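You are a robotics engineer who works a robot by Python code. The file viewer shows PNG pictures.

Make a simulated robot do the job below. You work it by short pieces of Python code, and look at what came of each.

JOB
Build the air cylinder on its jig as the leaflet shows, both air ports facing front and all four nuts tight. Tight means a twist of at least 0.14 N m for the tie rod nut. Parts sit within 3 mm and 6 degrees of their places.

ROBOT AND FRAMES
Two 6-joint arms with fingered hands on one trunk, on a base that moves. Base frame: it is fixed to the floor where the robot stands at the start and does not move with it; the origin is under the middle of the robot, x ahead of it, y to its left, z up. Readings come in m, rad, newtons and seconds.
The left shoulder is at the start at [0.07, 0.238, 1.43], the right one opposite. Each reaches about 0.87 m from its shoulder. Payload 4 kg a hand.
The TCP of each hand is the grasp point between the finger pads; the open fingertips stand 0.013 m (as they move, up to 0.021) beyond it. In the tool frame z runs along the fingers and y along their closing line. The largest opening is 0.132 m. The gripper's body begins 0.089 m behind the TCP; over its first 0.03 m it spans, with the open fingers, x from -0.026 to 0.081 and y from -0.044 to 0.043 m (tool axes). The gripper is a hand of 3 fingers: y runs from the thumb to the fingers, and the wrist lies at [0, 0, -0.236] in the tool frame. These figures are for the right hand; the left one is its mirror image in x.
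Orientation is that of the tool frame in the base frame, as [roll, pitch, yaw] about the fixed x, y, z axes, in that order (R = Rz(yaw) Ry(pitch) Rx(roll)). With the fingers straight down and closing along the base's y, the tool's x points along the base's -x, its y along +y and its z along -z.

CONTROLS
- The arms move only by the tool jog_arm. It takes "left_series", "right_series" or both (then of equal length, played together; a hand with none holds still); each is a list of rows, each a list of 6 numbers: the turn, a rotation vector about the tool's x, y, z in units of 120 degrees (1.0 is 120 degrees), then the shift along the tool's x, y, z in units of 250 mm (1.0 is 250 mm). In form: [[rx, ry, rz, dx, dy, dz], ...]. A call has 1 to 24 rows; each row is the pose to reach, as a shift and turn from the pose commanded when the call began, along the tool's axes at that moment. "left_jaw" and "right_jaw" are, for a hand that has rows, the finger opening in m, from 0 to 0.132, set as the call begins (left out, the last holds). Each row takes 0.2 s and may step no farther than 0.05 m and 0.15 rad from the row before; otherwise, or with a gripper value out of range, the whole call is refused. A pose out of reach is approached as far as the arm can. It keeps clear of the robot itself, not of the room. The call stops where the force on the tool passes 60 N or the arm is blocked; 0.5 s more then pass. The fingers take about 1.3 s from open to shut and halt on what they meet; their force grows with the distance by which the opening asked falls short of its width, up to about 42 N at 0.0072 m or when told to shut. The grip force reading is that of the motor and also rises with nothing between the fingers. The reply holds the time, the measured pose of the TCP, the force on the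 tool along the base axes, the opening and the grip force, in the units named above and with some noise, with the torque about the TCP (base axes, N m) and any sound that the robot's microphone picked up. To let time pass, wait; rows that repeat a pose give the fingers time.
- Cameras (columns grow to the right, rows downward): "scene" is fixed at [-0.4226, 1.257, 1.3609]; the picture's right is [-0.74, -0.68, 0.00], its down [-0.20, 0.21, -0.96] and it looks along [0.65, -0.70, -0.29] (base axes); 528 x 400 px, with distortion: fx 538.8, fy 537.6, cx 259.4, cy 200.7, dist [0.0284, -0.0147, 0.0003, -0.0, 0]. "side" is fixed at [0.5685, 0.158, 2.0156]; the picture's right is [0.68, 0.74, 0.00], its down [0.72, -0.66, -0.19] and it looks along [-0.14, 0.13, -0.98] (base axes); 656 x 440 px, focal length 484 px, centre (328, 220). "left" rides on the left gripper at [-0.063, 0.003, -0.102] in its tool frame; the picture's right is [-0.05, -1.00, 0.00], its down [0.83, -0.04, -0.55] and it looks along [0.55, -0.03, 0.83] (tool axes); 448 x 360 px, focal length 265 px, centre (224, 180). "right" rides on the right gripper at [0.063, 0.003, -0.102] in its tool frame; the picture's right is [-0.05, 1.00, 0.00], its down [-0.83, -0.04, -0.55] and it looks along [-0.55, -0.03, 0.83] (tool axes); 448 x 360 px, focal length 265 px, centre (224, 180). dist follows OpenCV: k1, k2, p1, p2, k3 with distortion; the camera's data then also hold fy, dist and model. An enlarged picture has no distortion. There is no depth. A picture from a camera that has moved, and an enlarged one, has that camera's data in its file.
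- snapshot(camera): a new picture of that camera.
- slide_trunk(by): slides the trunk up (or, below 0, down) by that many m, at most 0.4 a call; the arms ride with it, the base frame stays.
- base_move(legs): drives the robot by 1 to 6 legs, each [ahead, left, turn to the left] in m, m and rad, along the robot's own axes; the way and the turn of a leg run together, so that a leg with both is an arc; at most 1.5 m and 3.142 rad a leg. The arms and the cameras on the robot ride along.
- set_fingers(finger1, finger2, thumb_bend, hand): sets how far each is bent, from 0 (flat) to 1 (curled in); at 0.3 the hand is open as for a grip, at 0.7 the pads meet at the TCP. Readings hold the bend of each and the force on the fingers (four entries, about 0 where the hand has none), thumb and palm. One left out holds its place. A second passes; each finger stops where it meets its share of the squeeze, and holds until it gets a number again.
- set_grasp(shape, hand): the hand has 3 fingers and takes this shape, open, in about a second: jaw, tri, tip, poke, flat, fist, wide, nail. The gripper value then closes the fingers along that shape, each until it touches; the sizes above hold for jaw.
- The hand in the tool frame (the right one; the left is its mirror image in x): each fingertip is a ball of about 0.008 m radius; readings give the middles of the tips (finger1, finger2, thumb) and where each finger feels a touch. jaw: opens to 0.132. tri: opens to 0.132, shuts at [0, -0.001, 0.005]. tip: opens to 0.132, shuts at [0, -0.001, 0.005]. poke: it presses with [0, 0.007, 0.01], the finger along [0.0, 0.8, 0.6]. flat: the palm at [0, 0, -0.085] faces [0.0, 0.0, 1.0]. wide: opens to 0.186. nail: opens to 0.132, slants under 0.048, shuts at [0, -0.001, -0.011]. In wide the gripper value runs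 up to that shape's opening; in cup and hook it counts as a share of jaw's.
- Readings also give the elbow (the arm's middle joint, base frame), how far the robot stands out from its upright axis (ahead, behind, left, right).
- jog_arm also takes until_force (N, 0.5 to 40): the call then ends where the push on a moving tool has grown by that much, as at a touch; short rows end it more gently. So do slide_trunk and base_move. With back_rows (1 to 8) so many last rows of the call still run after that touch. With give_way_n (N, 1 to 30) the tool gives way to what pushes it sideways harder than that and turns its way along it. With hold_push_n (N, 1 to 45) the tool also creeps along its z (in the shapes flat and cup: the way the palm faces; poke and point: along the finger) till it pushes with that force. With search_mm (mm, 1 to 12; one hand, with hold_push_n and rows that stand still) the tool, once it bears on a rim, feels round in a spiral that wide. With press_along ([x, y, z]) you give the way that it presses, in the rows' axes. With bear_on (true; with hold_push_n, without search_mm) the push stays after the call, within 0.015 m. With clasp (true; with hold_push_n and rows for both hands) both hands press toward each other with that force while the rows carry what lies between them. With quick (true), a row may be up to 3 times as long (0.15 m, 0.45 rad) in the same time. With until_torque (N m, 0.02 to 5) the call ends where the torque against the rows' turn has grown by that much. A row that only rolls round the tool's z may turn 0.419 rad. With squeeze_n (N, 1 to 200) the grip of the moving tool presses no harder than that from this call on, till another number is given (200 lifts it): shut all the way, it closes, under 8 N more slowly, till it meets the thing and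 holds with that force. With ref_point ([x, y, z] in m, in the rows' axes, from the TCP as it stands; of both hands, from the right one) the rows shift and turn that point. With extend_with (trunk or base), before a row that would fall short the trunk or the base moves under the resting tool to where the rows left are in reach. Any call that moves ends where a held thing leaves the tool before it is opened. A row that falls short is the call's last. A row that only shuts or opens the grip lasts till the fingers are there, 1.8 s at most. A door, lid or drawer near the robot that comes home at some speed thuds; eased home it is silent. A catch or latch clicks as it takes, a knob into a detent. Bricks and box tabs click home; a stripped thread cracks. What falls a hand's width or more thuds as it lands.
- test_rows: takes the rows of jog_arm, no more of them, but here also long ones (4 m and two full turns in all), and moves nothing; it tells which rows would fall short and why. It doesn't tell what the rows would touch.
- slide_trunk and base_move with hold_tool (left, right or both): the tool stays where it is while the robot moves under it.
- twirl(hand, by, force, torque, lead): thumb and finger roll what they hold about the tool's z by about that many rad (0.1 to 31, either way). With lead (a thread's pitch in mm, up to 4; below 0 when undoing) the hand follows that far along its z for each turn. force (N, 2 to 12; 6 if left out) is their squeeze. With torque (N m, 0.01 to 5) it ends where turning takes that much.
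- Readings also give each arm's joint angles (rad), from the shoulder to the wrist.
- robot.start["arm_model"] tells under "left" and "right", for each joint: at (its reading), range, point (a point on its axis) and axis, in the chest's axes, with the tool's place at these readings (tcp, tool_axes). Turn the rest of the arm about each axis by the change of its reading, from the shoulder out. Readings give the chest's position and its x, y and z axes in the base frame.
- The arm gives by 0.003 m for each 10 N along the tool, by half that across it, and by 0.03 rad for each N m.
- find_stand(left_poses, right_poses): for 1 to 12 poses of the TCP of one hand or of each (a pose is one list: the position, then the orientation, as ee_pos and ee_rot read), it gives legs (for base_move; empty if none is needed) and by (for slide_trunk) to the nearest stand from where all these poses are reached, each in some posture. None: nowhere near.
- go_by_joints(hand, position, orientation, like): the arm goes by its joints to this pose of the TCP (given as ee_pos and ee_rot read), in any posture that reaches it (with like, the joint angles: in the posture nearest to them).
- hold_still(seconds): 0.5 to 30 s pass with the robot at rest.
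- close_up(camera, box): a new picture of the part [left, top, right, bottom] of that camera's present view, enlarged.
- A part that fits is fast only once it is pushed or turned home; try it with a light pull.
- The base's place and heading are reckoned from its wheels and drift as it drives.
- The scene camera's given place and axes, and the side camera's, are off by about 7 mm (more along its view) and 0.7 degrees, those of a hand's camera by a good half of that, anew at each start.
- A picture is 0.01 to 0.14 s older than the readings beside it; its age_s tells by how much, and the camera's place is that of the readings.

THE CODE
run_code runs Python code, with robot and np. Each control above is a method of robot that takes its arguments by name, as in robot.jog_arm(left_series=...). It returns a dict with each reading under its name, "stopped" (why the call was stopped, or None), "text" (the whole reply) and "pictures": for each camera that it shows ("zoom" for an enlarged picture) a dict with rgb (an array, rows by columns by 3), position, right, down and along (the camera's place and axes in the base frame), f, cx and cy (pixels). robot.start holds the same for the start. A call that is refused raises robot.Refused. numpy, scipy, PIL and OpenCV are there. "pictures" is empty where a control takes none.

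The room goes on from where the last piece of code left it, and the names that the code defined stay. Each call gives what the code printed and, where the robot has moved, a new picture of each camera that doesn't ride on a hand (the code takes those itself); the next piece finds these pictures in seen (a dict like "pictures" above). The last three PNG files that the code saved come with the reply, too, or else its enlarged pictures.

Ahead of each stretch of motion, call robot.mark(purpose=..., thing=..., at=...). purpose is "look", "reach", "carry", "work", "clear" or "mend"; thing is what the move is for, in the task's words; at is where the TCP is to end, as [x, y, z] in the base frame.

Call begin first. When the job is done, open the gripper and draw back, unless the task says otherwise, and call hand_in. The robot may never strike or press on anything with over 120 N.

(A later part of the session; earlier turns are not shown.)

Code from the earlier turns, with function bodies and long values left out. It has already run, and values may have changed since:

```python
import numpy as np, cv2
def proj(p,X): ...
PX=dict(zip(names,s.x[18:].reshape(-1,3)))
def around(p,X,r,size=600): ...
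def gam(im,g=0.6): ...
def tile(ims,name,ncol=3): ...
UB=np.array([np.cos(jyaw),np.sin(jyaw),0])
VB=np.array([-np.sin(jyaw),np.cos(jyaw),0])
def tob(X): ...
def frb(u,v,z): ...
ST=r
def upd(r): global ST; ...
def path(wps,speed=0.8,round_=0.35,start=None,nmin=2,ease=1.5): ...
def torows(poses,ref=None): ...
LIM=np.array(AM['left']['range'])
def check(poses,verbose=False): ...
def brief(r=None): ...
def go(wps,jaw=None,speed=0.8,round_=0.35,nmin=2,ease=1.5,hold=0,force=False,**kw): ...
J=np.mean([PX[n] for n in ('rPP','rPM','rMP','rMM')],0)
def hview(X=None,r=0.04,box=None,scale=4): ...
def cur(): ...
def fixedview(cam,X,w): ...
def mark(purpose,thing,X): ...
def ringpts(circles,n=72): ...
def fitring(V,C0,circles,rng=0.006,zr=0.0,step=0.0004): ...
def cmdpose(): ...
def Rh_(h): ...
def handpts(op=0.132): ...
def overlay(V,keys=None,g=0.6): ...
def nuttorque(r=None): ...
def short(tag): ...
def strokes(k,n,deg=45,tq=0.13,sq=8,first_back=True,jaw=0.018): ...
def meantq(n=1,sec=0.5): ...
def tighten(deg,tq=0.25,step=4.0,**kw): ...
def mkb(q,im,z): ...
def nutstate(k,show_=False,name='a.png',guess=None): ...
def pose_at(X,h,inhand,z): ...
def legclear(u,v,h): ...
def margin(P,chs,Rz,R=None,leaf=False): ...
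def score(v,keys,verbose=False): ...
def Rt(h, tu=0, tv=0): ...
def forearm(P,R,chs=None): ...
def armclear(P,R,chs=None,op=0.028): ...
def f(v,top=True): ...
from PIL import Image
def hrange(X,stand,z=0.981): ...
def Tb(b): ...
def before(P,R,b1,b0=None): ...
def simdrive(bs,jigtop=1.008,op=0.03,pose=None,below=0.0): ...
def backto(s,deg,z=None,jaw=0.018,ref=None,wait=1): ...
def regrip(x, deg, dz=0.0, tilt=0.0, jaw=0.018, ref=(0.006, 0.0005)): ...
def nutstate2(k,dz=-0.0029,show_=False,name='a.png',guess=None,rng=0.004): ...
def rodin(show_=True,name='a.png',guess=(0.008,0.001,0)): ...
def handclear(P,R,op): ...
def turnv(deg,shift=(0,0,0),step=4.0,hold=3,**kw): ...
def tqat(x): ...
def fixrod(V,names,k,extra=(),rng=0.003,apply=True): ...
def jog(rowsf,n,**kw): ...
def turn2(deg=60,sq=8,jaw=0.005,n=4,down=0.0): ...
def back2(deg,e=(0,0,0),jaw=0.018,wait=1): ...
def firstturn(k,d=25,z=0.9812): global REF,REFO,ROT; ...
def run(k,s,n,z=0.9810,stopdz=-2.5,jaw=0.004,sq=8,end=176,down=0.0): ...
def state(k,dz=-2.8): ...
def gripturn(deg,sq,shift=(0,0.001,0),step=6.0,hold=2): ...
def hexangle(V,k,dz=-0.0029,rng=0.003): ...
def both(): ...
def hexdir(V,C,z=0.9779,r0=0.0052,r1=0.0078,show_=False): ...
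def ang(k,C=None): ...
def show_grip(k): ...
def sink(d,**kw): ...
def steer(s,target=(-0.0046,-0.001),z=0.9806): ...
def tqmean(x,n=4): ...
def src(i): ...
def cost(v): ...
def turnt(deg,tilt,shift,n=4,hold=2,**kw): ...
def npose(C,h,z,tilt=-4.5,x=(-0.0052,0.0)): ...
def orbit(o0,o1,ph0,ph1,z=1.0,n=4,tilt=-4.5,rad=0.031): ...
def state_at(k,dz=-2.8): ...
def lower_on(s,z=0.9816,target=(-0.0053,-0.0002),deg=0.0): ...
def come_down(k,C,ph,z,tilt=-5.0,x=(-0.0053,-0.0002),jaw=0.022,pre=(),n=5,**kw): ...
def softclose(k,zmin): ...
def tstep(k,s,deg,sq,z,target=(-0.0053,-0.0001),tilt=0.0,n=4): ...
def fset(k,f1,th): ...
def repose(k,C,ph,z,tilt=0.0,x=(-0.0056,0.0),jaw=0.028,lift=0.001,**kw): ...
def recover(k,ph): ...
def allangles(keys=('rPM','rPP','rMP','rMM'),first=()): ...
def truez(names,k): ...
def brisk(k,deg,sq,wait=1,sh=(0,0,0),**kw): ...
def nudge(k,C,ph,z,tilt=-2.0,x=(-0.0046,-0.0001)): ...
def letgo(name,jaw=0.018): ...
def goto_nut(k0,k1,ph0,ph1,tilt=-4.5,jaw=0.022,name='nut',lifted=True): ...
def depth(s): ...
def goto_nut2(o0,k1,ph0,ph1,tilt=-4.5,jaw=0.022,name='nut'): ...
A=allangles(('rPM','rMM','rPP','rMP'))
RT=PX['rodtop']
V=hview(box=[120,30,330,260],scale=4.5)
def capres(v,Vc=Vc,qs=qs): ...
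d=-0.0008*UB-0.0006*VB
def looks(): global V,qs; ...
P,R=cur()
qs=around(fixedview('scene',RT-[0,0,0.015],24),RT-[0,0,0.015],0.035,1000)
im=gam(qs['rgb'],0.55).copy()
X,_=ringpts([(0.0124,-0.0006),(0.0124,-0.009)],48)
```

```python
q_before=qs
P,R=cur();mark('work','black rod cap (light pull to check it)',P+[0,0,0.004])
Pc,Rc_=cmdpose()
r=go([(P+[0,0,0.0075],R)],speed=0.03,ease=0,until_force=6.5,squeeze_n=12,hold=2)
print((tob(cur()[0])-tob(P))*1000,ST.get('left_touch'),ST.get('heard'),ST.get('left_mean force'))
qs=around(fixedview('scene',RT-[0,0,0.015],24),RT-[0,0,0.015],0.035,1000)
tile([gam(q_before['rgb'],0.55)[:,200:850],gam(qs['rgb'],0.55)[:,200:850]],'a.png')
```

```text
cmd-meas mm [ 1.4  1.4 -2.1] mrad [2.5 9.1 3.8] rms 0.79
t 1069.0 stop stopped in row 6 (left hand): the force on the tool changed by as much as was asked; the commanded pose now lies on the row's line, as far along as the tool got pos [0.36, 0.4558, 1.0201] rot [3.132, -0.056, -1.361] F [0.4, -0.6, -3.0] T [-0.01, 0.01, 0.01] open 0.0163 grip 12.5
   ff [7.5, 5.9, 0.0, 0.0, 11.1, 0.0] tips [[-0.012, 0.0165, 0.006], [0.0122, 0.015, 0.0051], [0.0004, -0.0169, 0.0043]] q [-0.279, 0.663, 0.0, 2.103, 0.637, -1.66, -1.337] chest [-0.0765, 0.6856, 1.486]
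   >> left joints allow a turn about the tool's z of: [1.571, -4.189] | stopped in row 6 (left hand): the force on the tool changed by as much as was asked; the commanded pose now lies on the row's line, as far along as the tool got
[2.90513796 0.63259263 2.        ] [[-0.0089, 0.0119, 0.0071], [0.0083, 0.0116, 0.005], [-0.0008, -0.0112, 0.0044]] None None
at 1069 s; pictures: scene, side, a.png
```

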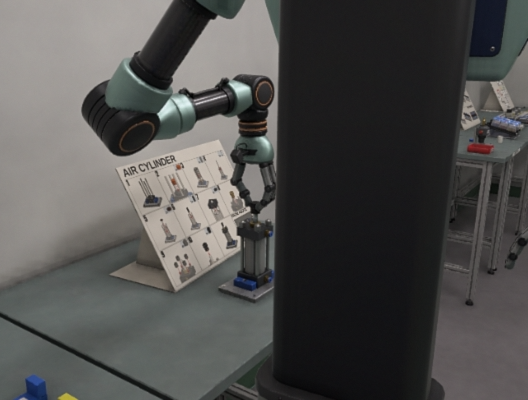

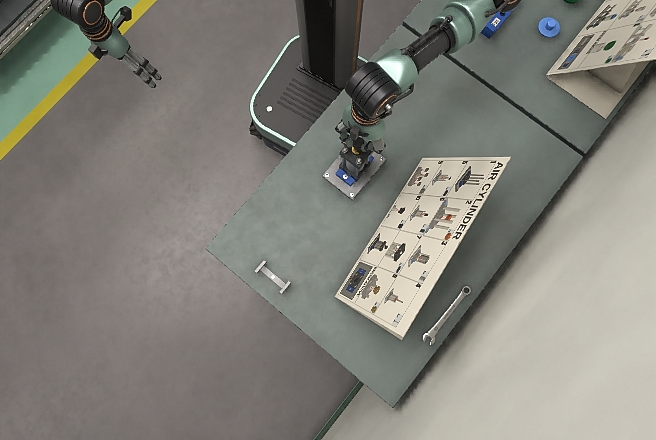

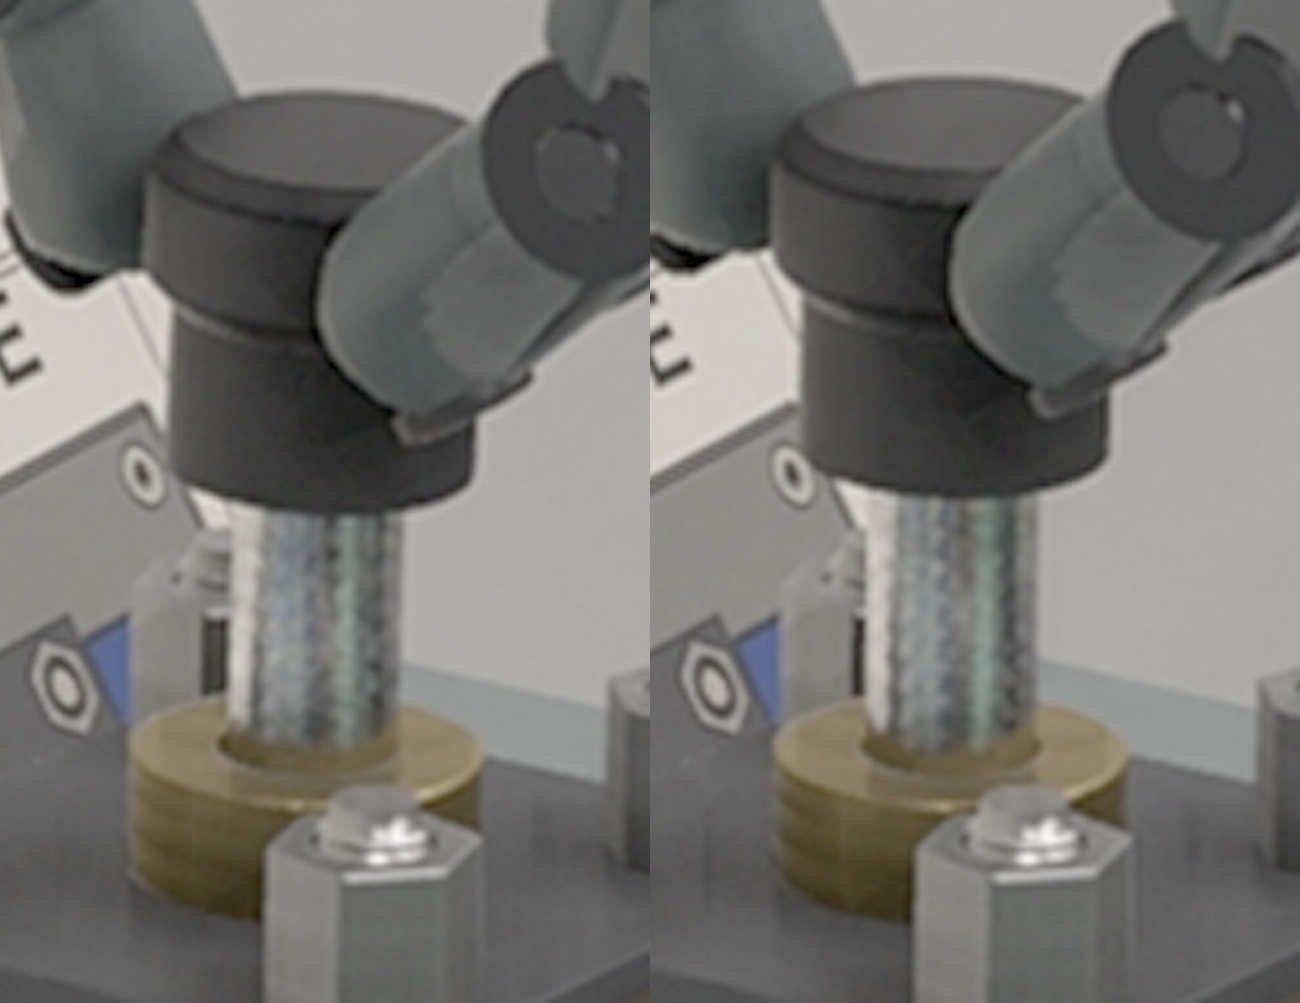

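```python
def clr2(P,R,op):
    h=handpts(op);hh=[]
    for f in range(3):
        a=h[f*6:(f+1)*6]
        for i in range(5): hh+=[a[i]+(a[i+1]-a[i])*t for t in np.linspace(0,1,5)]
    h=np.array(hh);X=h[:,:3]@R.T+P;rj=np.linalg.norm(X[:,:2]-J[:2],axis=1);z=X[:,2];rr=np.minimum(h[:,3],0.0085)
    cyl=lambda r_,r0,z0,z1:(np.hypot(np.maximum(r_-r0,0),np.maximum(np.maximum(z-z1,z0-z),0))-rr).min()
    out=[cyl(rj,0.0128,1.0103,1.0205),cyl(rj,0.0105,0.996,1.011),cyl(rj,0.006,0.97,1.0),cyl(rj,0.0124,0.96,0.9755)]
    out.append(min(min(cyl(np.linalg.norm(X[:,:2]-PX[k][:2],axis=1),*c) for c in ((0.0075,0.96,0.978),(0.004,0.96,0.981))) for k in ('rMM','rMP','rPP','rPM')))
    return np.round(np.array(out)*1000,1)
Pc,Rc_=cmdpose();P,R=cur()
wb=[pose_at(J,-260,[0.0,0.0012],1.0195),pose_at(J,-240,[0.002,0.0005],1.012),pose_at(J,-218,[0.005,0.0],1.003),pose_at(J,-213,[0.006,-0.0005],0.9935)]
pp=path(wb,0.6,0.3,start=(Pc,Rc_),ease=1.5)
for p_ in pp: print(round(p_[0][2],4),clr2(*p_,0.034))
for z in (0.9935,0.992,0.9905,0.9885,0.9875): print(z,[clr2(*pose_at(J,-213,[0.006,-0.0005],z),op) for op in (0.022,0.012,0.0105)])
```

```text
cmd-meas mm [-1.3  0.2  0.2] mrad [ 1.2 -3.4  3.8] rms 0.68
1.0201 [ 5.6  8.3 17.1 33.3 26.1]
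1.0193 [ 5.4  8.  16.6 32.8 24.9]
1.0178 [ 5.1  7.5 15.6 31.3 23.3]
1.0161 [ 4.9  7.2 14.6 29.7 21.6]
1.0144 [ 4.8  7.1 13.7 28.  19.9]
1.0127 [ 5.   7.  13.  26.4 18.2]
1.0109 [ 5.3  6.9 12.3 24.7 16.4]
1.009 [ 5.9  6.7 11.6 23.  14.5]
1.0072 [ 6.7  6.7 11.3 21.3 12.7]
1.0053 [ 7.9  6.7 11.2 19.6 10.9]
1.0026 [ 9.6  6.8 11.3 17.4  8.7]
0.9963 [13.5  7.5 11.3 12.2  4.1]
0.9935 [15.1  8.5 11.2 10.1  2.5]
0.9935 [array([10.5,  3.5,  5.4,  6.5,  4.1]), array([ 6.5, -0.2,  0.7,  4.8,  6.3]), array([ 5.9, -0.8,  0. ,  4.7,  6.7])]
0.992 [array([11.3,  4.5,  5.4,  5.2,  2.9]), array([7.4, 0.8, 0.7, 3.3, 5.2]), array([6.8, 0.2, 0. , 3.2, 5.7])]
0.9905 [array([12.2,  5.4,  5.4,  4. ,  1.8]), array([8.2, 1.6, 0.7, 1.9, 4.3]), array([7.6, 1. , 0. , 1.7, 4.8])]
0.9885 [array([13.4,  6.6,  5.4,  2.5,  0.4]), array([ 9.4,  2.8,  0.7, -0. ,  3.2]), array([ 8.8,  2.3,  0. , -0.2,  3.7])]
0.9875 [array([13.9,  7.3,  5.4,  1.8, -0.2]), array([10. ,  3.5,  0.7, -0.9,  2.8]), array([ 9.4,  2.9,  0. , -1.2,  3.3])]
at 1069 s; pictures: scene, side
```

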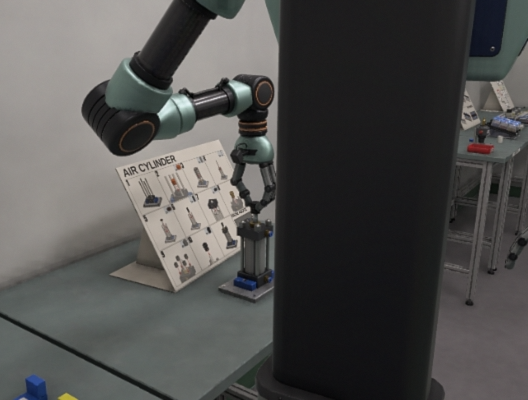

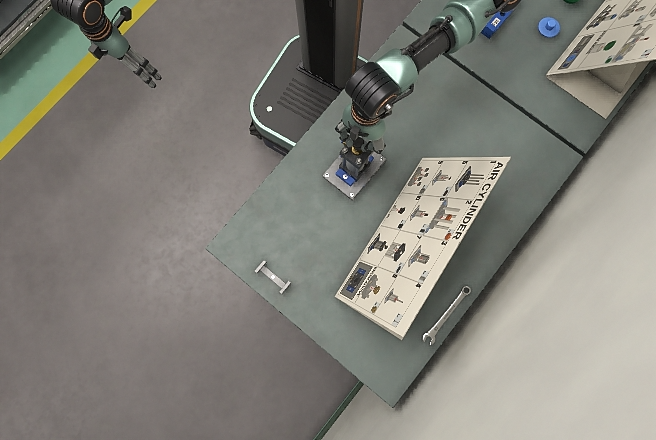

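```python
mark('mend','brass bushing (press home again)',pose_at(J,-213,[0.006,-0.0005],0.988)[0])
wb[-1]=pose_at(J,-213,[0.006,-0.0005],0.9940)
S0=(Pc-[0,0,0.0012],Rc_)
pp=[S0]+path(wb,0.7,0.3,start=S0,ease=1.5)
upd(robot.jog_arm(left_series=torows(pp,(Pc,Rc_)),left_jaw=0.034,squeeze_n=8));brief();print(ST.get('left_touch'),ST.get('heard'))
q_pull=qs
qs=around(fixedview('scene',RT-[0,0,0.015],24),RT-[0,0,0.015],0.035,1000)
tile([gam(q_before['rgb'],0.55)[:,200:850],gam(qs['rgb'],0.55)[:,100:950]],'a.png')
V=hview(box=[110,60,330,300],scale=4);Image.fromarray(overlay(V,('rMM','rMP','rPP','rPM'))).save('b.png')
P,R=cur();print('J in tool',R.T@(np.r_[J[:2],0.9755]-P))
```

```text
t 1071.7 stop None pos [0.3521, 0.4565, 0.9934] rot [-3.141, 0.005, -0.445] F [0.3, 0.3, 0.5] T [0.0, 0.03, -0.02] open 0.0337 grip 0.1
   ff [0.0, 0.1, 0.0, 0.2, 0.0, 0.0] tips [[-0.0122, 0.0251, 0.0044], [0.0121, 0.0254, 0.0055], [-0.0003, -0.026, 0.0038]] q [-0.237, 0.524, 0.0, 2.021, 0.517, -1.726, -0.518] chest [-0.0766, 0.6856, 1.486]
   >> left joints allow a turn about the tool's z of: [2.443, -3.491]
None None
J in tool [ 0.00524096 -0.00128605  0.01787478]
at 1072 s; pictures: scene, side, a.png, b.png
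```

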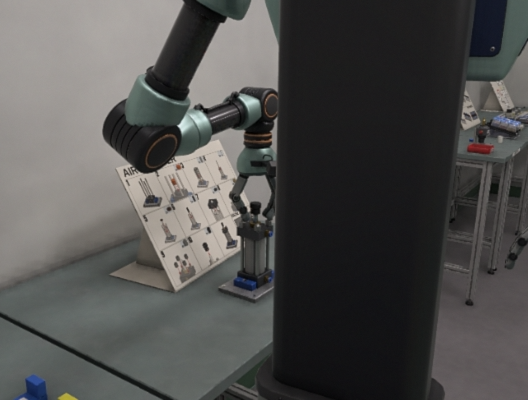

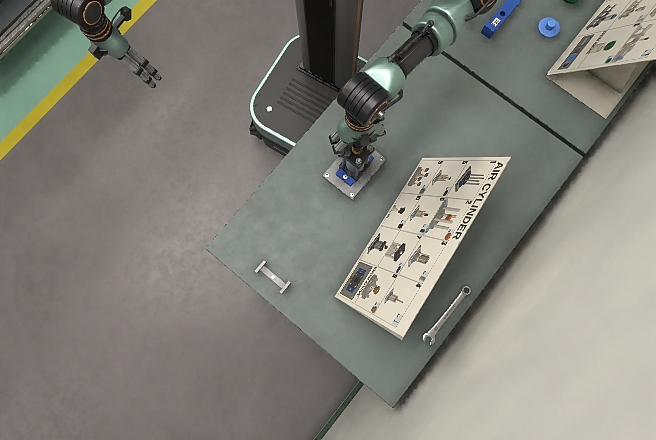

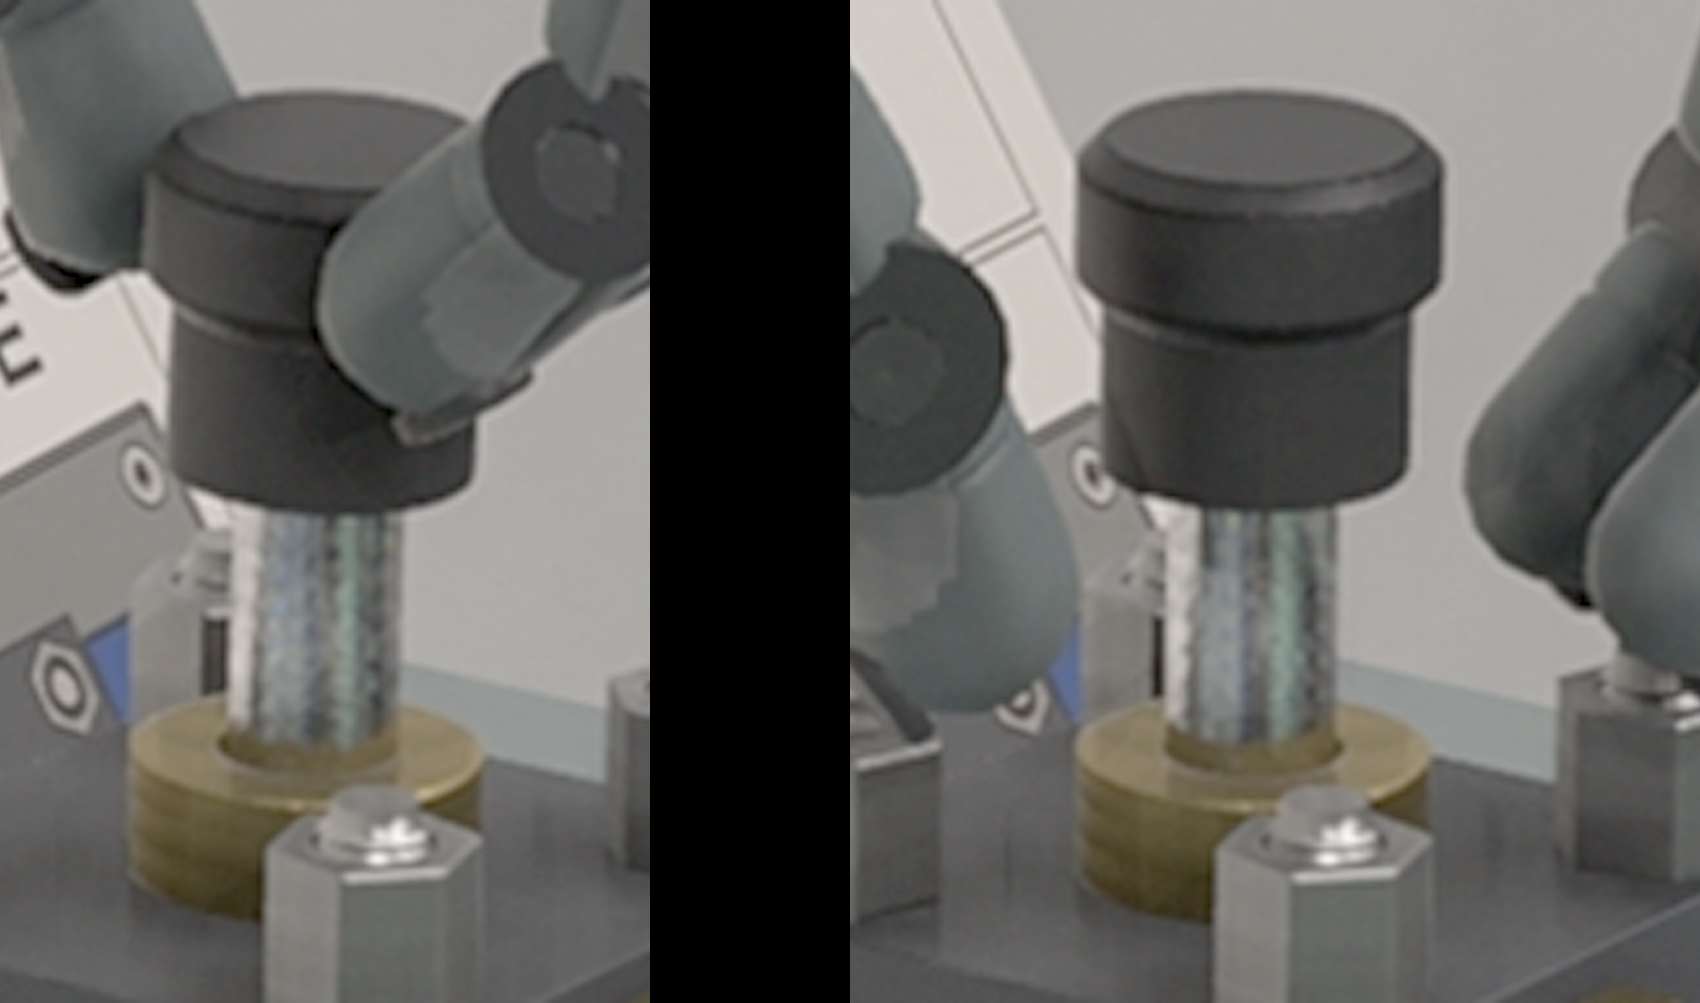

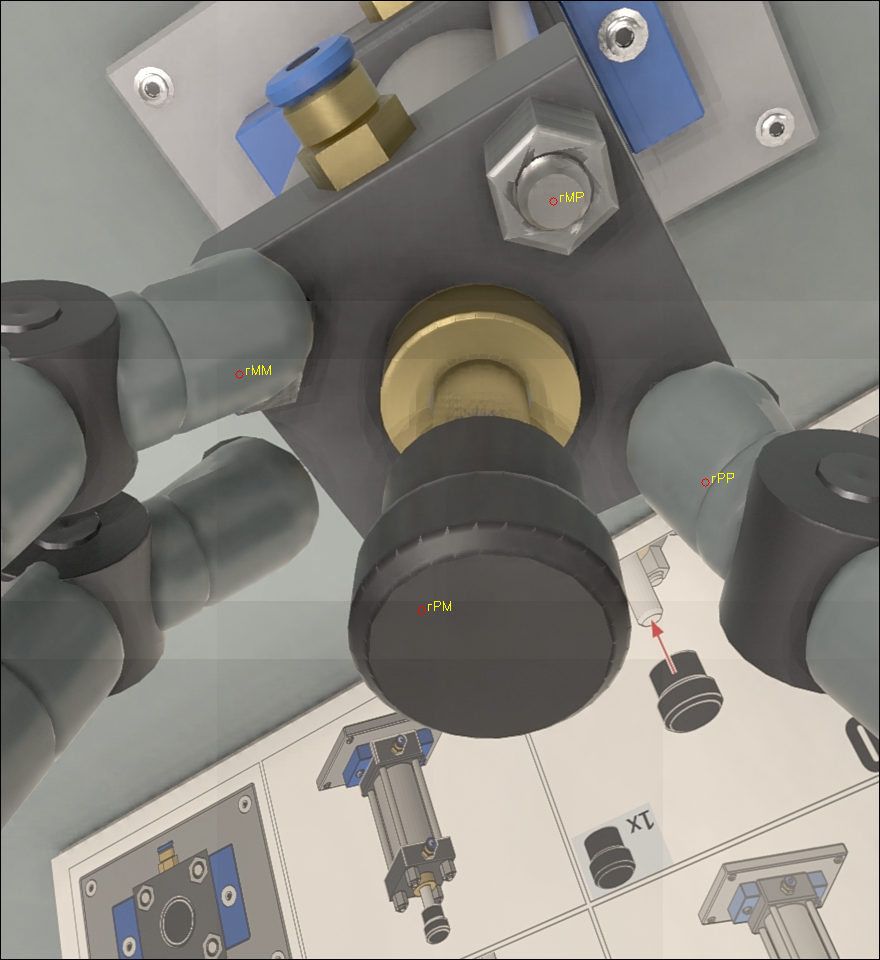

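```python
Cb,sc=fitring(V,np.r_[J[:2],0.9755],[(0.0122,-0.0003)],rng=0.002);P,R=cur();xb_=R.T@(Cb-P);print('bushing in tool',xb_*1000,sc)
Ck,sc=fitring(V,np.r_[J[:2],1.020],[(0.011,0),(0.0128,-0.0018)],rng=0.002,zr=0.001);print('cap in tool',R.T@(Ck-P)*1000,sc,Ck[2])
Pc,Rc_=cmdpose()
sh=np.r_[(xb_[:2]-[0.006,-0.0005])*0.7,0.0028];print(sh)
upd(robot.jog_arm(left_series=[[0,0,0,*map(float,sh*t/0.25)] for t in (0.6,1,1,1)],left_jaw=0.0112,squeeze_n=8));brief();print(ST.get('left_touch'),ST.get('heard'),ST['left_bend'])
V=hview(box=[130,80,310,260],scale=4.6);qs=around(fixedview('scene',RT-[0,0,0.015],24),RT-[0,0,0.015],0.035,830)
tile([gam(V['rgb'],0.6),gam(qs['rgb'],0.55)],'a.png')
P,R=cur();print('bushing in tool',R.T@(Cb-P)*1000)
```

```text
bushing in tool [ 4.78459285 -1.41335863 17.87714136] 0.676058548296736
cap in tool [  5.21647109  -1.49622689 -25.98913598] 0.7903463293627071 1.0193636110436815
cmd-meas mm [-0.5  1.   0.6] mrad [-2.4 -4.4 -1.8] rms 0.77
[-0.00085079 -0.00063935  0.0028    ]
t 1073.0 stop None pos [0.3512, 0.4582, 0.9919] rot [-3.141, 0.005, -0.447] F [-0.2, 0.6, 0.3] T [-0.02, -0.02, -0.04] open 0.0165 grip 6.5
   ff [0.1, 0.6, 0.1, 0.0, 2.7, 0.0] tips [[-0.0122, 0.0143, 0.0037], [0.0116, 0.0133, 0.0038], [0.0005, -0.0147, 0.003]] q [-0.241, 0.52, 0.0, 2.018, 0.511, -1.721, -0.524] chest [-0.0766, 0.6859, 1.4859]
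   >> left joints allow a turn about the tool's z of: [2.443, -3.491]
[None, [0.0099, 0.0105, -0.003], [0.0025, -0.01, -0.0034]] None [0.67, 0.67, 0.65]
bushing in tool [ 6.32063525 -0.27970433 16.3687702 ]
at 1073 s; pictures: scene, side, a.png
```

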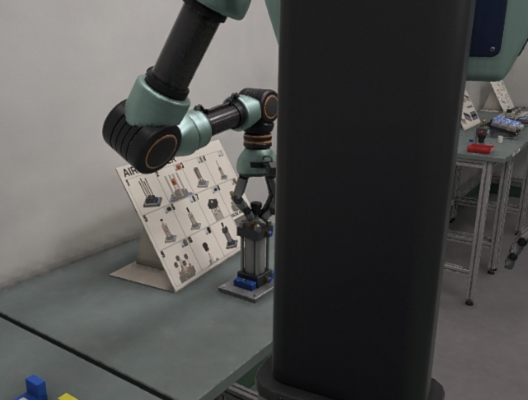

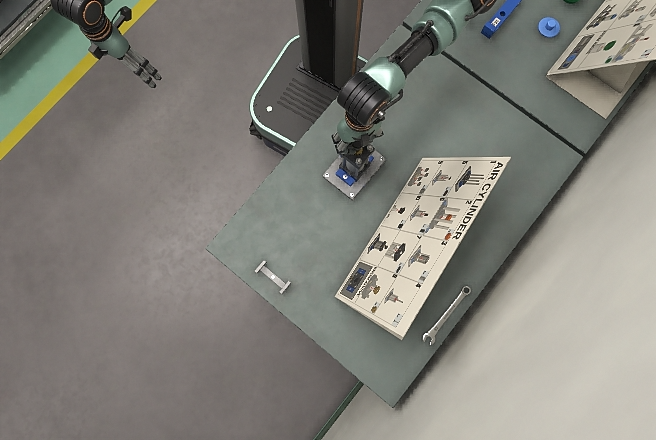

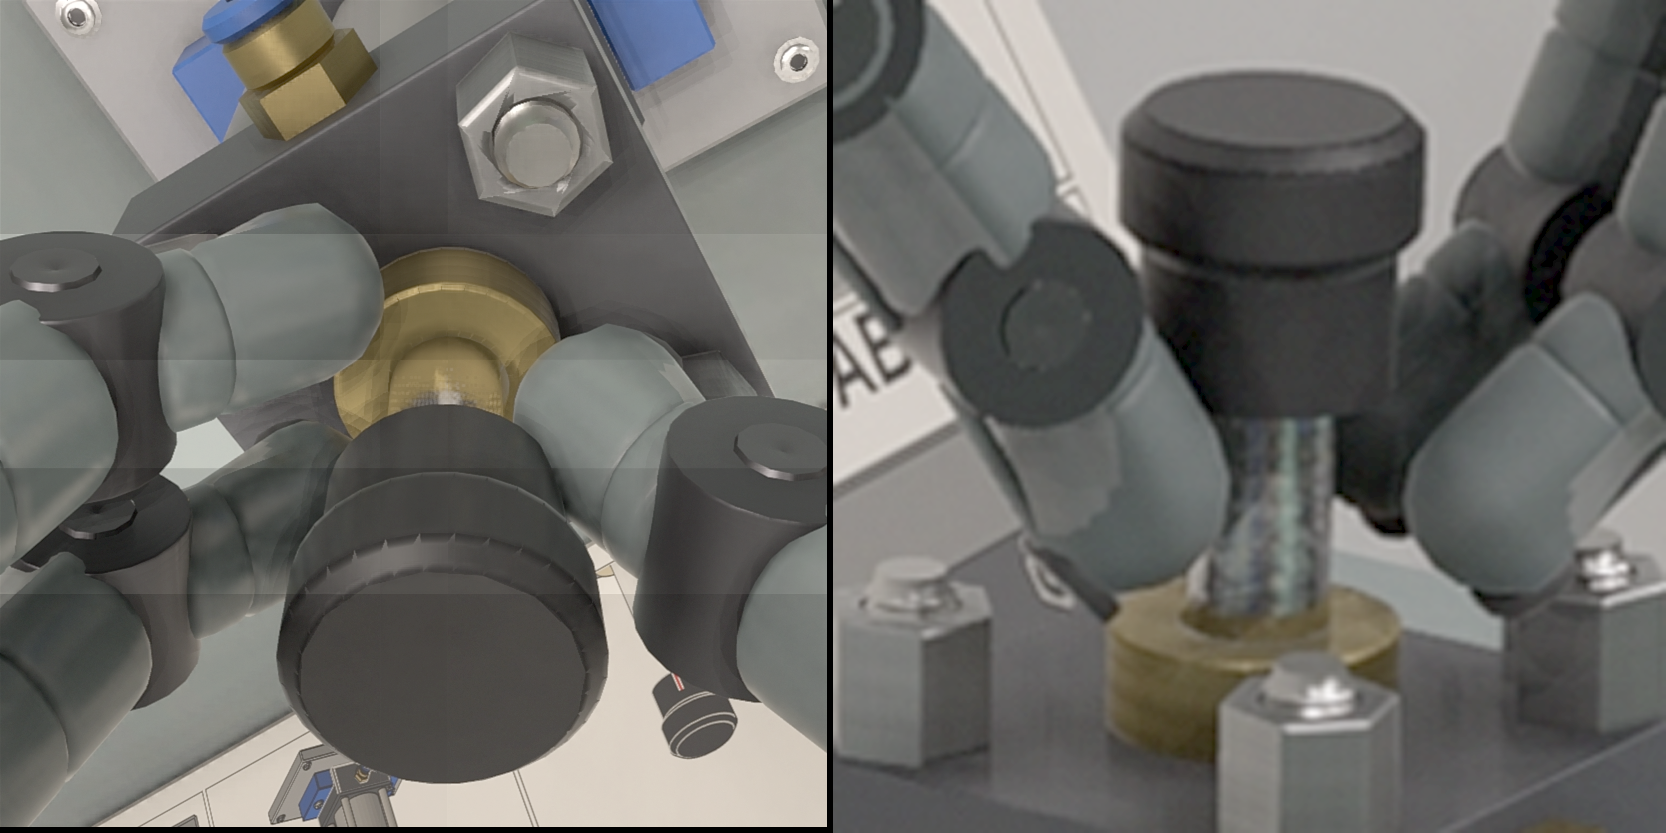

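```python
P,R=cur();mark('mend','brass bushing (press home again)',P-[0,0,0.005])
r=go([(P-[0,0,0.018],R)],speed=0.03,ease=0,until_force=18,squeeze_n=10);print((tob(cur()[0])-tob(P))*1000,ST.get('left_touch'),ST['left_bend'],'HEARD',ST.get('heard'))
V=hview(box=[130,80,310,260],scale=4.6);qs=around(fixedview('scene',RT-[0,0,0.015],24),RT-[0,0,0.015],0.035,830)
tile([gam(V['rgb'],0.6),gam(qs['rgb'],0.55)],'a.png')
```

```text
t 1075.6 stop stopped in row 11 (left hand): the force on the tool changed by as much as was asked; the commanded pose now lies on the row's line, as far along as the tool got pos [0.3516, 0.4575, 0.9877] rot [-3.14, -0.01, -0.453] F [1.9, 2.0, 4.2] T [0.0, -0.07, 0.02] open 0.0102 grip 5.5
   ff [0.0, 1.2, 0.0, 0.0, 7.2, 0.2] tips [[-0.0116, 0.0095, 0.0035], [0.0126, 0.0109, 0.0033], [0.0002, -0.0129, 0.0024]] q [-0.246, 0.506, 0.0, 2.009, 0.485, -1.707, -0.539] chest [-0.0767, 0.6866, 1.4858]
   >> left joints allow a turn about the tool's z of: [2.443, -3.491] | heard: snap | stopped in row 11 (left hand): the force on the tool changed by as much as was asked; the commanded pose now lies on the row's line, as far along as the tool got
[ 0.30690911 -0.74552451 -4.2       ] [None, [0.0087, 0.0052, 0.0045], [0.0033, -0.0103, 0.003]] [0.69, 0.69, 0.67] HEARD snap
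at 1076 s; pictures: scene, side, a.png
```

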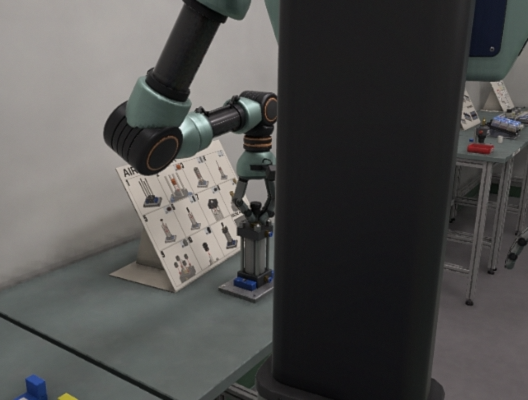

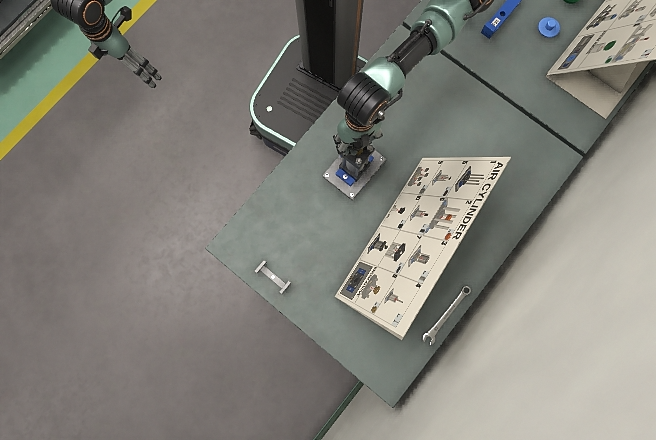

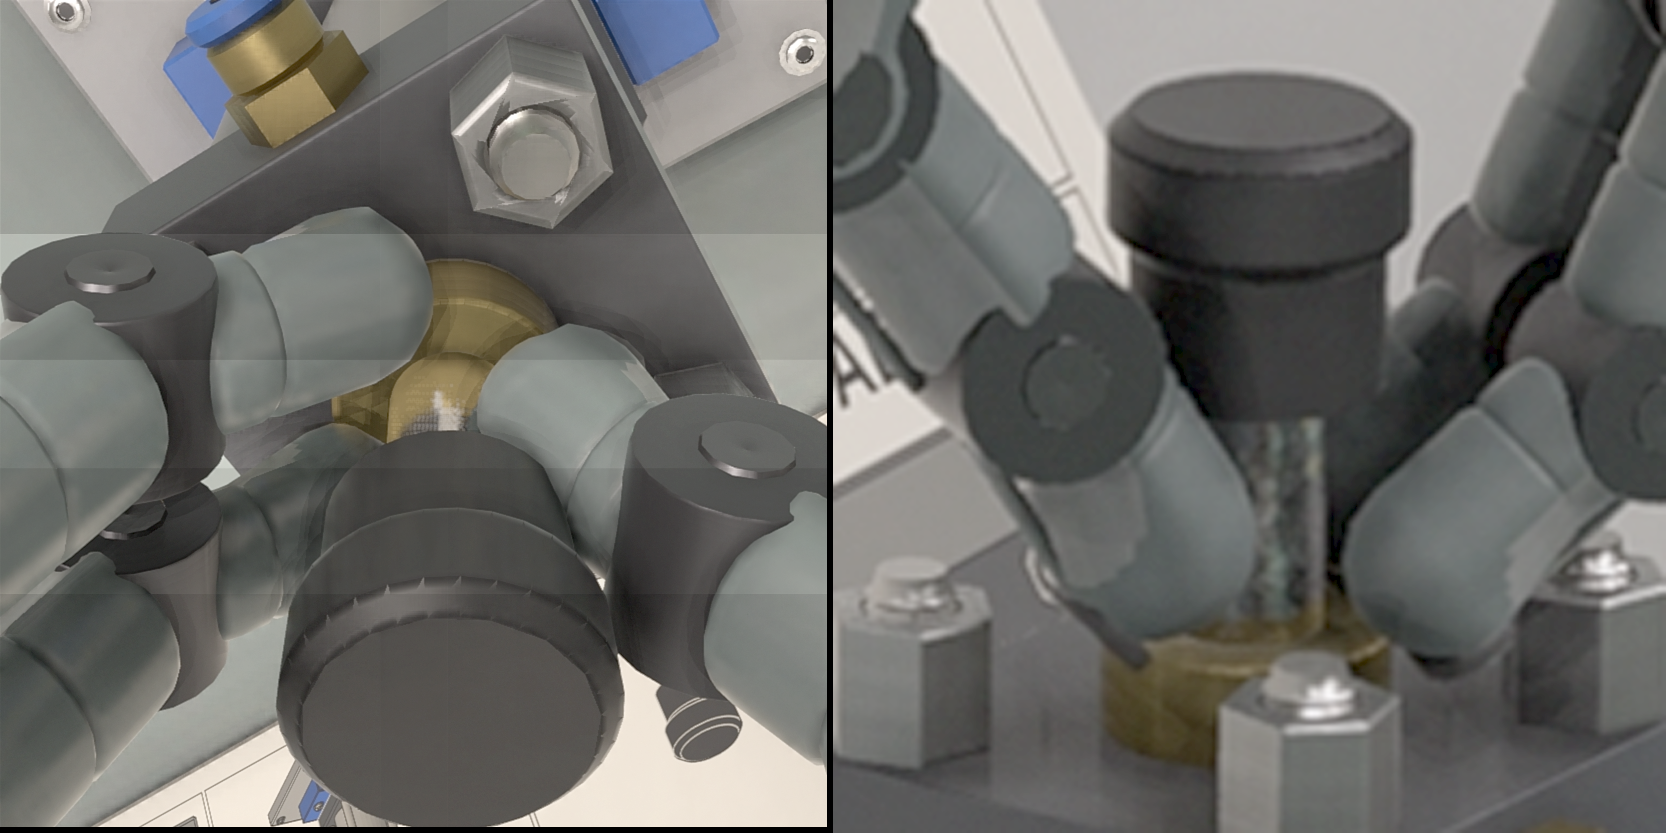

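```python
P,R=cur();up=R.T@[0,0,1.0]
Pend=frb(0.06,0.46,1.11);mark('clear','air cylinder',Pend)
upd(robot.jog_arm(left_series=[[0,0,0,*map(float,up*d/0.25)] for d in (0.003,0.0055)],left_jaw=0.021));brief();print(ST.get('left_touch'),'HEARD',ST.get('heard'))
P,R=cur();xj=R.T@(np.r_[J[:2],1.0]-P);print('J in tool',xj*1000)
Pc,Rc_=cmdpose()
Rv=Rh_(-213);Pu=pose_at(J,-213,[0.004,0.0],1.05)[0]
w=[(np.r_[Pu[:2],1.01],Rv),(Pu,Rv),(Pend,Rv)]
pp=path(w,0.6,0.25,start=(Pc,Rc_),ease=2)
for p_ in pp: print(round(p_[0][2],4),clr2(*p_,0.042))
print(check(pp),armclear(Pend,Rv,op=0.042))
```

```text
t 1077.2 stop None pos [0.3506, 0.4582, 0.9912] rot [-3.138, -0.001, -0.442] F [0.6, -0.4, -0.8] T [0.01, 0.01, 0.0] open 0.021 grip 0.1
   ff [0.1, 0.0, 0.0, 0.0, 0.2, 0.0] tips [[-0.0125, 0.0156, 0.0038], [0.0117, 0.0159, 0.0038], [0.0, -0.0171, 0.0034]] q [-0.243, 0.511, 0.0, 2.018, 0.497, -1.723, -0.524] chest [-0.0768, 0.6857, 1.486]
   >> left joints allow a turn about the tool's z of: [2.443, -3.491]
None HEARD None
J in tool [ 7.24720947 -0.41776995 -8.79131302]
cmd-meas mm [0.6 0.1 0.4] mrad [-2.3  2.  -3.3] rms 0.77
0.9981 [15.7 11.3 15.6 16.5  6. ]
1.0177 [ 8.5 10.9 18.5 32.6 23.8]
1.0427 [15.9 24.6 36.2 56.2 48.8]
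1.0596 [29.9 39.4 51.3 72.6 65.1]
1.0723 [47.3 56.6 68.3 88.3 80.8]
1.0849 [ 68.7  77.6  89.1 107.1  97.7]
1.0974 [ 92.2 100.7 112.  128.2 116.2]
1.1069 [110.5 118.8 129.9 145.1 131.6]
1.11 [116.7 124.9 135.9 150.8 136.9]
  qmin [-0.31  0.38  0.    2.02  0.44 -2.15 -0.52] qmax [-0.21  0.65  0.    2.54  0.66 -1.73 -0.3 ]
False {'q': [-0.31, 0.38, 0.0, 2.54, 0.44, -2.15, -0.37], 'ok': False, 'leafH': 0.304, 'leafA': 0.3054, 'wall': 0.5055}
at 1077 s; pictures: scene, side
```

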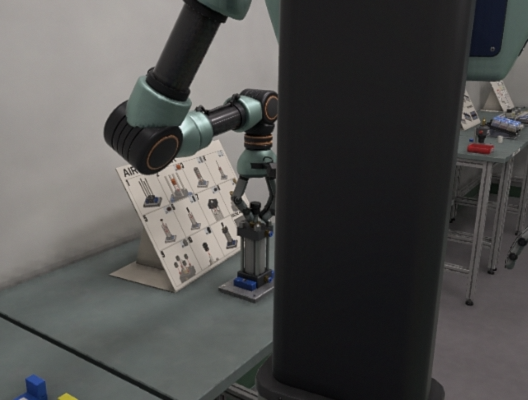

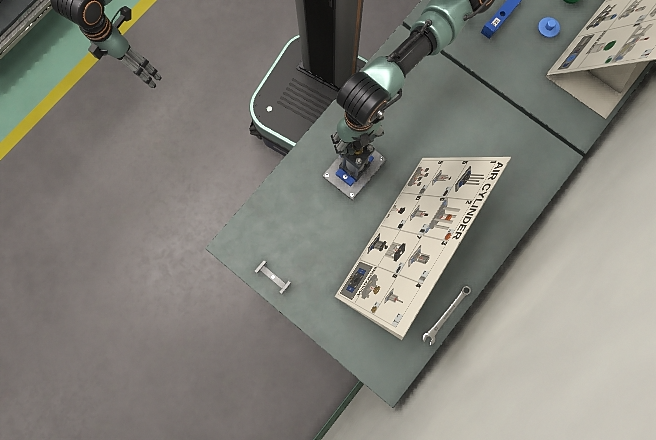

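```python
P,R=cur()
for op in (0.021,0.026,0.03,0.034,0.042): print(op,clr2(P,R,op),clr2(P+[0,0,0.006],R,op))
for uvz in ((0.06,0.46,1.06),(0.05,0.40,1.07),(0.04,0.33,1.08),(0.02,0.36,1.06),(0.06,0.28,1.09),(0.0,0.42,1.04),(0.14,0.53,1.06),(0.10,0.50,1.05)):
    a=armclear(frb(*uvz),Rv,op=0.042);print(uvz,a['q'],a['ok'],clr2(frb(*uvz),Rv,0.042).min())
print(LIM.round(2).tolist())
```

```text
0.021 [11.6  5.   5.4  4.5  1.9] [8.1 1.7 5.4 9.8 6.5]
0.026 [13.7  6.8  7.8  6.1  1.1] [10.   3.9  7.8 10.9  5.6]
0.03 [15.2  8.3  9.7  7.5  0.6] [11.5  5.7  9.7 12.   5. ]
0.034 [16.8  9.9 11.7  9.   0.2] [13.1  7.6 11.7 13.2  4.7]
0.042 [19.8 13.3 15.5 12.2  0.1] [16.1 11.4 15.5 15.8  4.6]
(0.06, 0.46, 1.06) [-0.4, 0.29, 0.0, 2.43, 0.29, -1.99, -0.5] True 90.1
(0.05, 0.4, 1.07) [-0.18, 0.07, 0.0, 2.3, 0.08, -2.12, -0.69] False 82.8
(0.04, 0.33, 1.08) [0.05, -0.07, 0.0, 2.11, -0.08, -2.15, -0.79] False 98.6
(0.02, 0.36, 1.06) [-0.09, -0.17, 0.0, 2.17, -0.19, -2.07, -0.85] False 101.1
(0.06, 0.28, 1.09) [0.21, -0.01, 0.0, 1.94, -0.01, -2.14, -0.75] False 114.3
(0.0, 0.42, 1.04) [-0.33, -0.29, 0.0, 2.3, -0.29, -1.95, -0.95] True 118.1
Traceback (most recent call last):
  File "code454", line 4, in <module>
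    a=armclear(frb(*uvz),Rv,op=0.042);print(uvz,a['q'],a['ok'],clr2(frb(*uvz),Rv,0.042).min())
                                                ~^^^^^
TypeError: 'NoneType' object is not subscriptable
at 1077 s; pictures: none, as the robot has not moved
```

```python
Pend=frb(0.05,0.45,1.056);mark('clear','air cylinder',Pend)
P,R=cur();up=R.T@[0,0,1.0];Pc,Rc_=cmdpose()
S1=(Pc+[0,0,0.007],Rc_)
Pu=pose_at(J,-213,[0.004,0.0],1.052)[0]
pp=path([(np.r_[Pu[:2],1.012],Rv),(Pu,Rv),(Pend,Rv)],0.55,0.25,start=S1,ease=2)
print(np.array([clr2(*p_,0.05) for p_ in pp]).min(0));assert check(pp)
upd(robot.jog_arm(left_series=torows([(Pc+[0,0,0.004],Rc_),S1],(Pc,Rc_)),left_jaw=0.026));short('ease')
assert ST.get('left_touch') is None and not ST.get('heard')
upd(robot.jog_arm(left_series=torows(pp,S1),left_jaw=0.05));brief();print('HEARD',ST.get('heard'))
A=allangles(('rMP','rMM','rPP','rPM'));print(A)
qs=around(fixedview('scene',RT-[0,0,0.02],30),RT-[0,0,0.02],0.045,900);Image.fromarray(gam(qs['rgb'],0.55)).save('b.png')
V=hview(np.r_[J[:2],0.93],0.11,scale=4);Image.fromarray(gam(V['rgb'],0.7)).save('c.png')
```

```text
cmd-meas mm [0.6 0.1 0.4] mrad [-2.3  2.  -3.3] rms 0.77
[12.5 15.  19.5 23.8 12. ]
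  qmin [-0.37  0.16  0.    2.04  0.17 -2.02 -0.61] qmax [-0.21  0.63  0.    2.4   0.64 -1.74 -0.39]
Traceback (most recent call last):
  File "code455", line 6, in <module>
    print(np.array([clr2(*p_,0.05) for p_ in pp]).min(0));assert check(pp)
                                                                 ~~~~~^^^^
AssertionError
at 1077 s; pictures: scene, side
```

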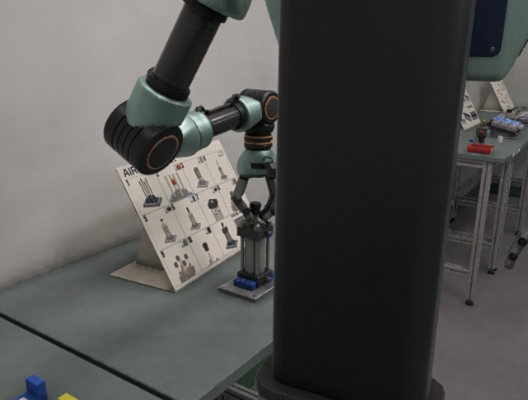

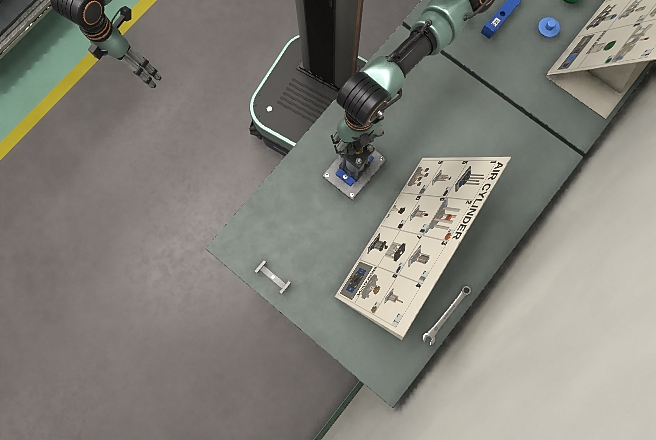

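```python
print(LIM.round(2).tolist())
Pu=pose_at(J,-213,[0.004,0.0],1.048)[0]
for uvz in ((0.05,0.45,1.04),(0.055,0.46,1.035),(0.06,0.47,1.03),(0.04,0.44,1.03)):
    pp=path([(np.r_[Pu[:2],1.012],Rv),(Pu,Rv),((Pu+frb(*uvz))/2*[1,1,0]+[0,0,1.047],Rv),(frb(*uvz),Rv)],0.55,0.25,start=S1,ease=2)
    print(uvz,np.array([clr2(*p_,0.05) for p_ in pp]).min(0),check(pp))
```

```text
[[-1.15, 2.97], [-0.4, 2.57], [0.0, 0.0], [0.03, 2.51], [-2.86, 2.86], [-2.01, 2.01], [-3.0, 3.0]]
(0.05, 0.45, 1.04) [12.5 15.  19.5 23.7 11.9] True
(0.055, 0.46, 1.035) [12.5 15.  19.5 23.7 11.9] True
(0.06, 0.47, 1.03) [12.5 15.  19.5 23.8 12. ] True
(0.04, 0.44, 1.03) [12.5 15.  19.5 23.9 12.1] True
at 1077 s; pictures: none, as the robot has not moved
```

```python
Pend=frb(0.04,0.44,1.035);mark('clear','air cylinder',Pend)
pp=path([(np.r_[Pu[:2],1.012],Rv),(Pu,Rv),((Pu+Pend)/2*[1,1,0]+[0,0,1.047],Rv),(Pend,Rv)],0.55,0.25,start=S1,ease=2)
assert check(pp)
upd(robot.jog_arm(left_series=torows([(Pc+[0,0,0.004],Rc_),S1],(Pc,Rc_)),left_jaw=0.026));short('ease')
assert ST.get('left_touch') is None and not ST.get('heard')
upd(robot.jog_arm(left_series=torows(pp,S1),left_jaw=0.05));brief();print('HEARD',ST.get('heard'))
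A=allangles(('rMP','rMM','rPP','rPM'));print(A)
qs=around(fixedview('scene',RT-[0,0,0.02],30),RT-[0,0,0.02],0.045,900);Image.fromarray(gam(qs['rgb'],0.55)).save('b.png')
V=hview(np.r_[J[:2],0.93],0.11,scale=4);Image.fromarray(gam(V['rgb'],0.7)).save('c.png')
```

```text
ease t 1078.1 pos [0.3506, 0.4585, 0.9978] yaw -0.443 F [-0.4, 0.2, 1.4] Tz 0.02 open 0.0261 ff [0.0, 0.0, 0.1, 0.0, 0.1]  
t 1080.4 stop None pos [0.2383, 0.4873, 1.0355] rot [3.14, 0.001, -0.446] F [0.9, -0.3, 0.1] T [0.0, 0.04, 0.02] open 0.0501 grip 0.1
   ff [0.1, 0.0, 0.0, 0.0, 0.0, 0.1] tips [[-0.012, 0.0334, 0.0045], [0.0119, 0.0334, 0.0048], [0.0004, -0.0348, 0.0039]] q [-0.372, 0.054, 0.0, 2.342, 0.056, -1.97, -0.702] chest [-0.0777, 0.6848, 1.4855]
   >> left joints allow a turn about the tool's z of: [2.269, -3.665]
HEARD None
rMP dir 17.2 ring 0.46
rMM dir 45.6 ring 0.84
rPP dir 43.0 ring 0.82
rPM dir 50.0 ring 0.49
{'rMP': np.float32(17.204426), 'rMM': np.float32(45.63559), 'rPP': np.float32(42.97464), 'rPM': np.float32(50.029274)}
at 1080 s; pictures: scene, side, a.png, b.png, c.png
```

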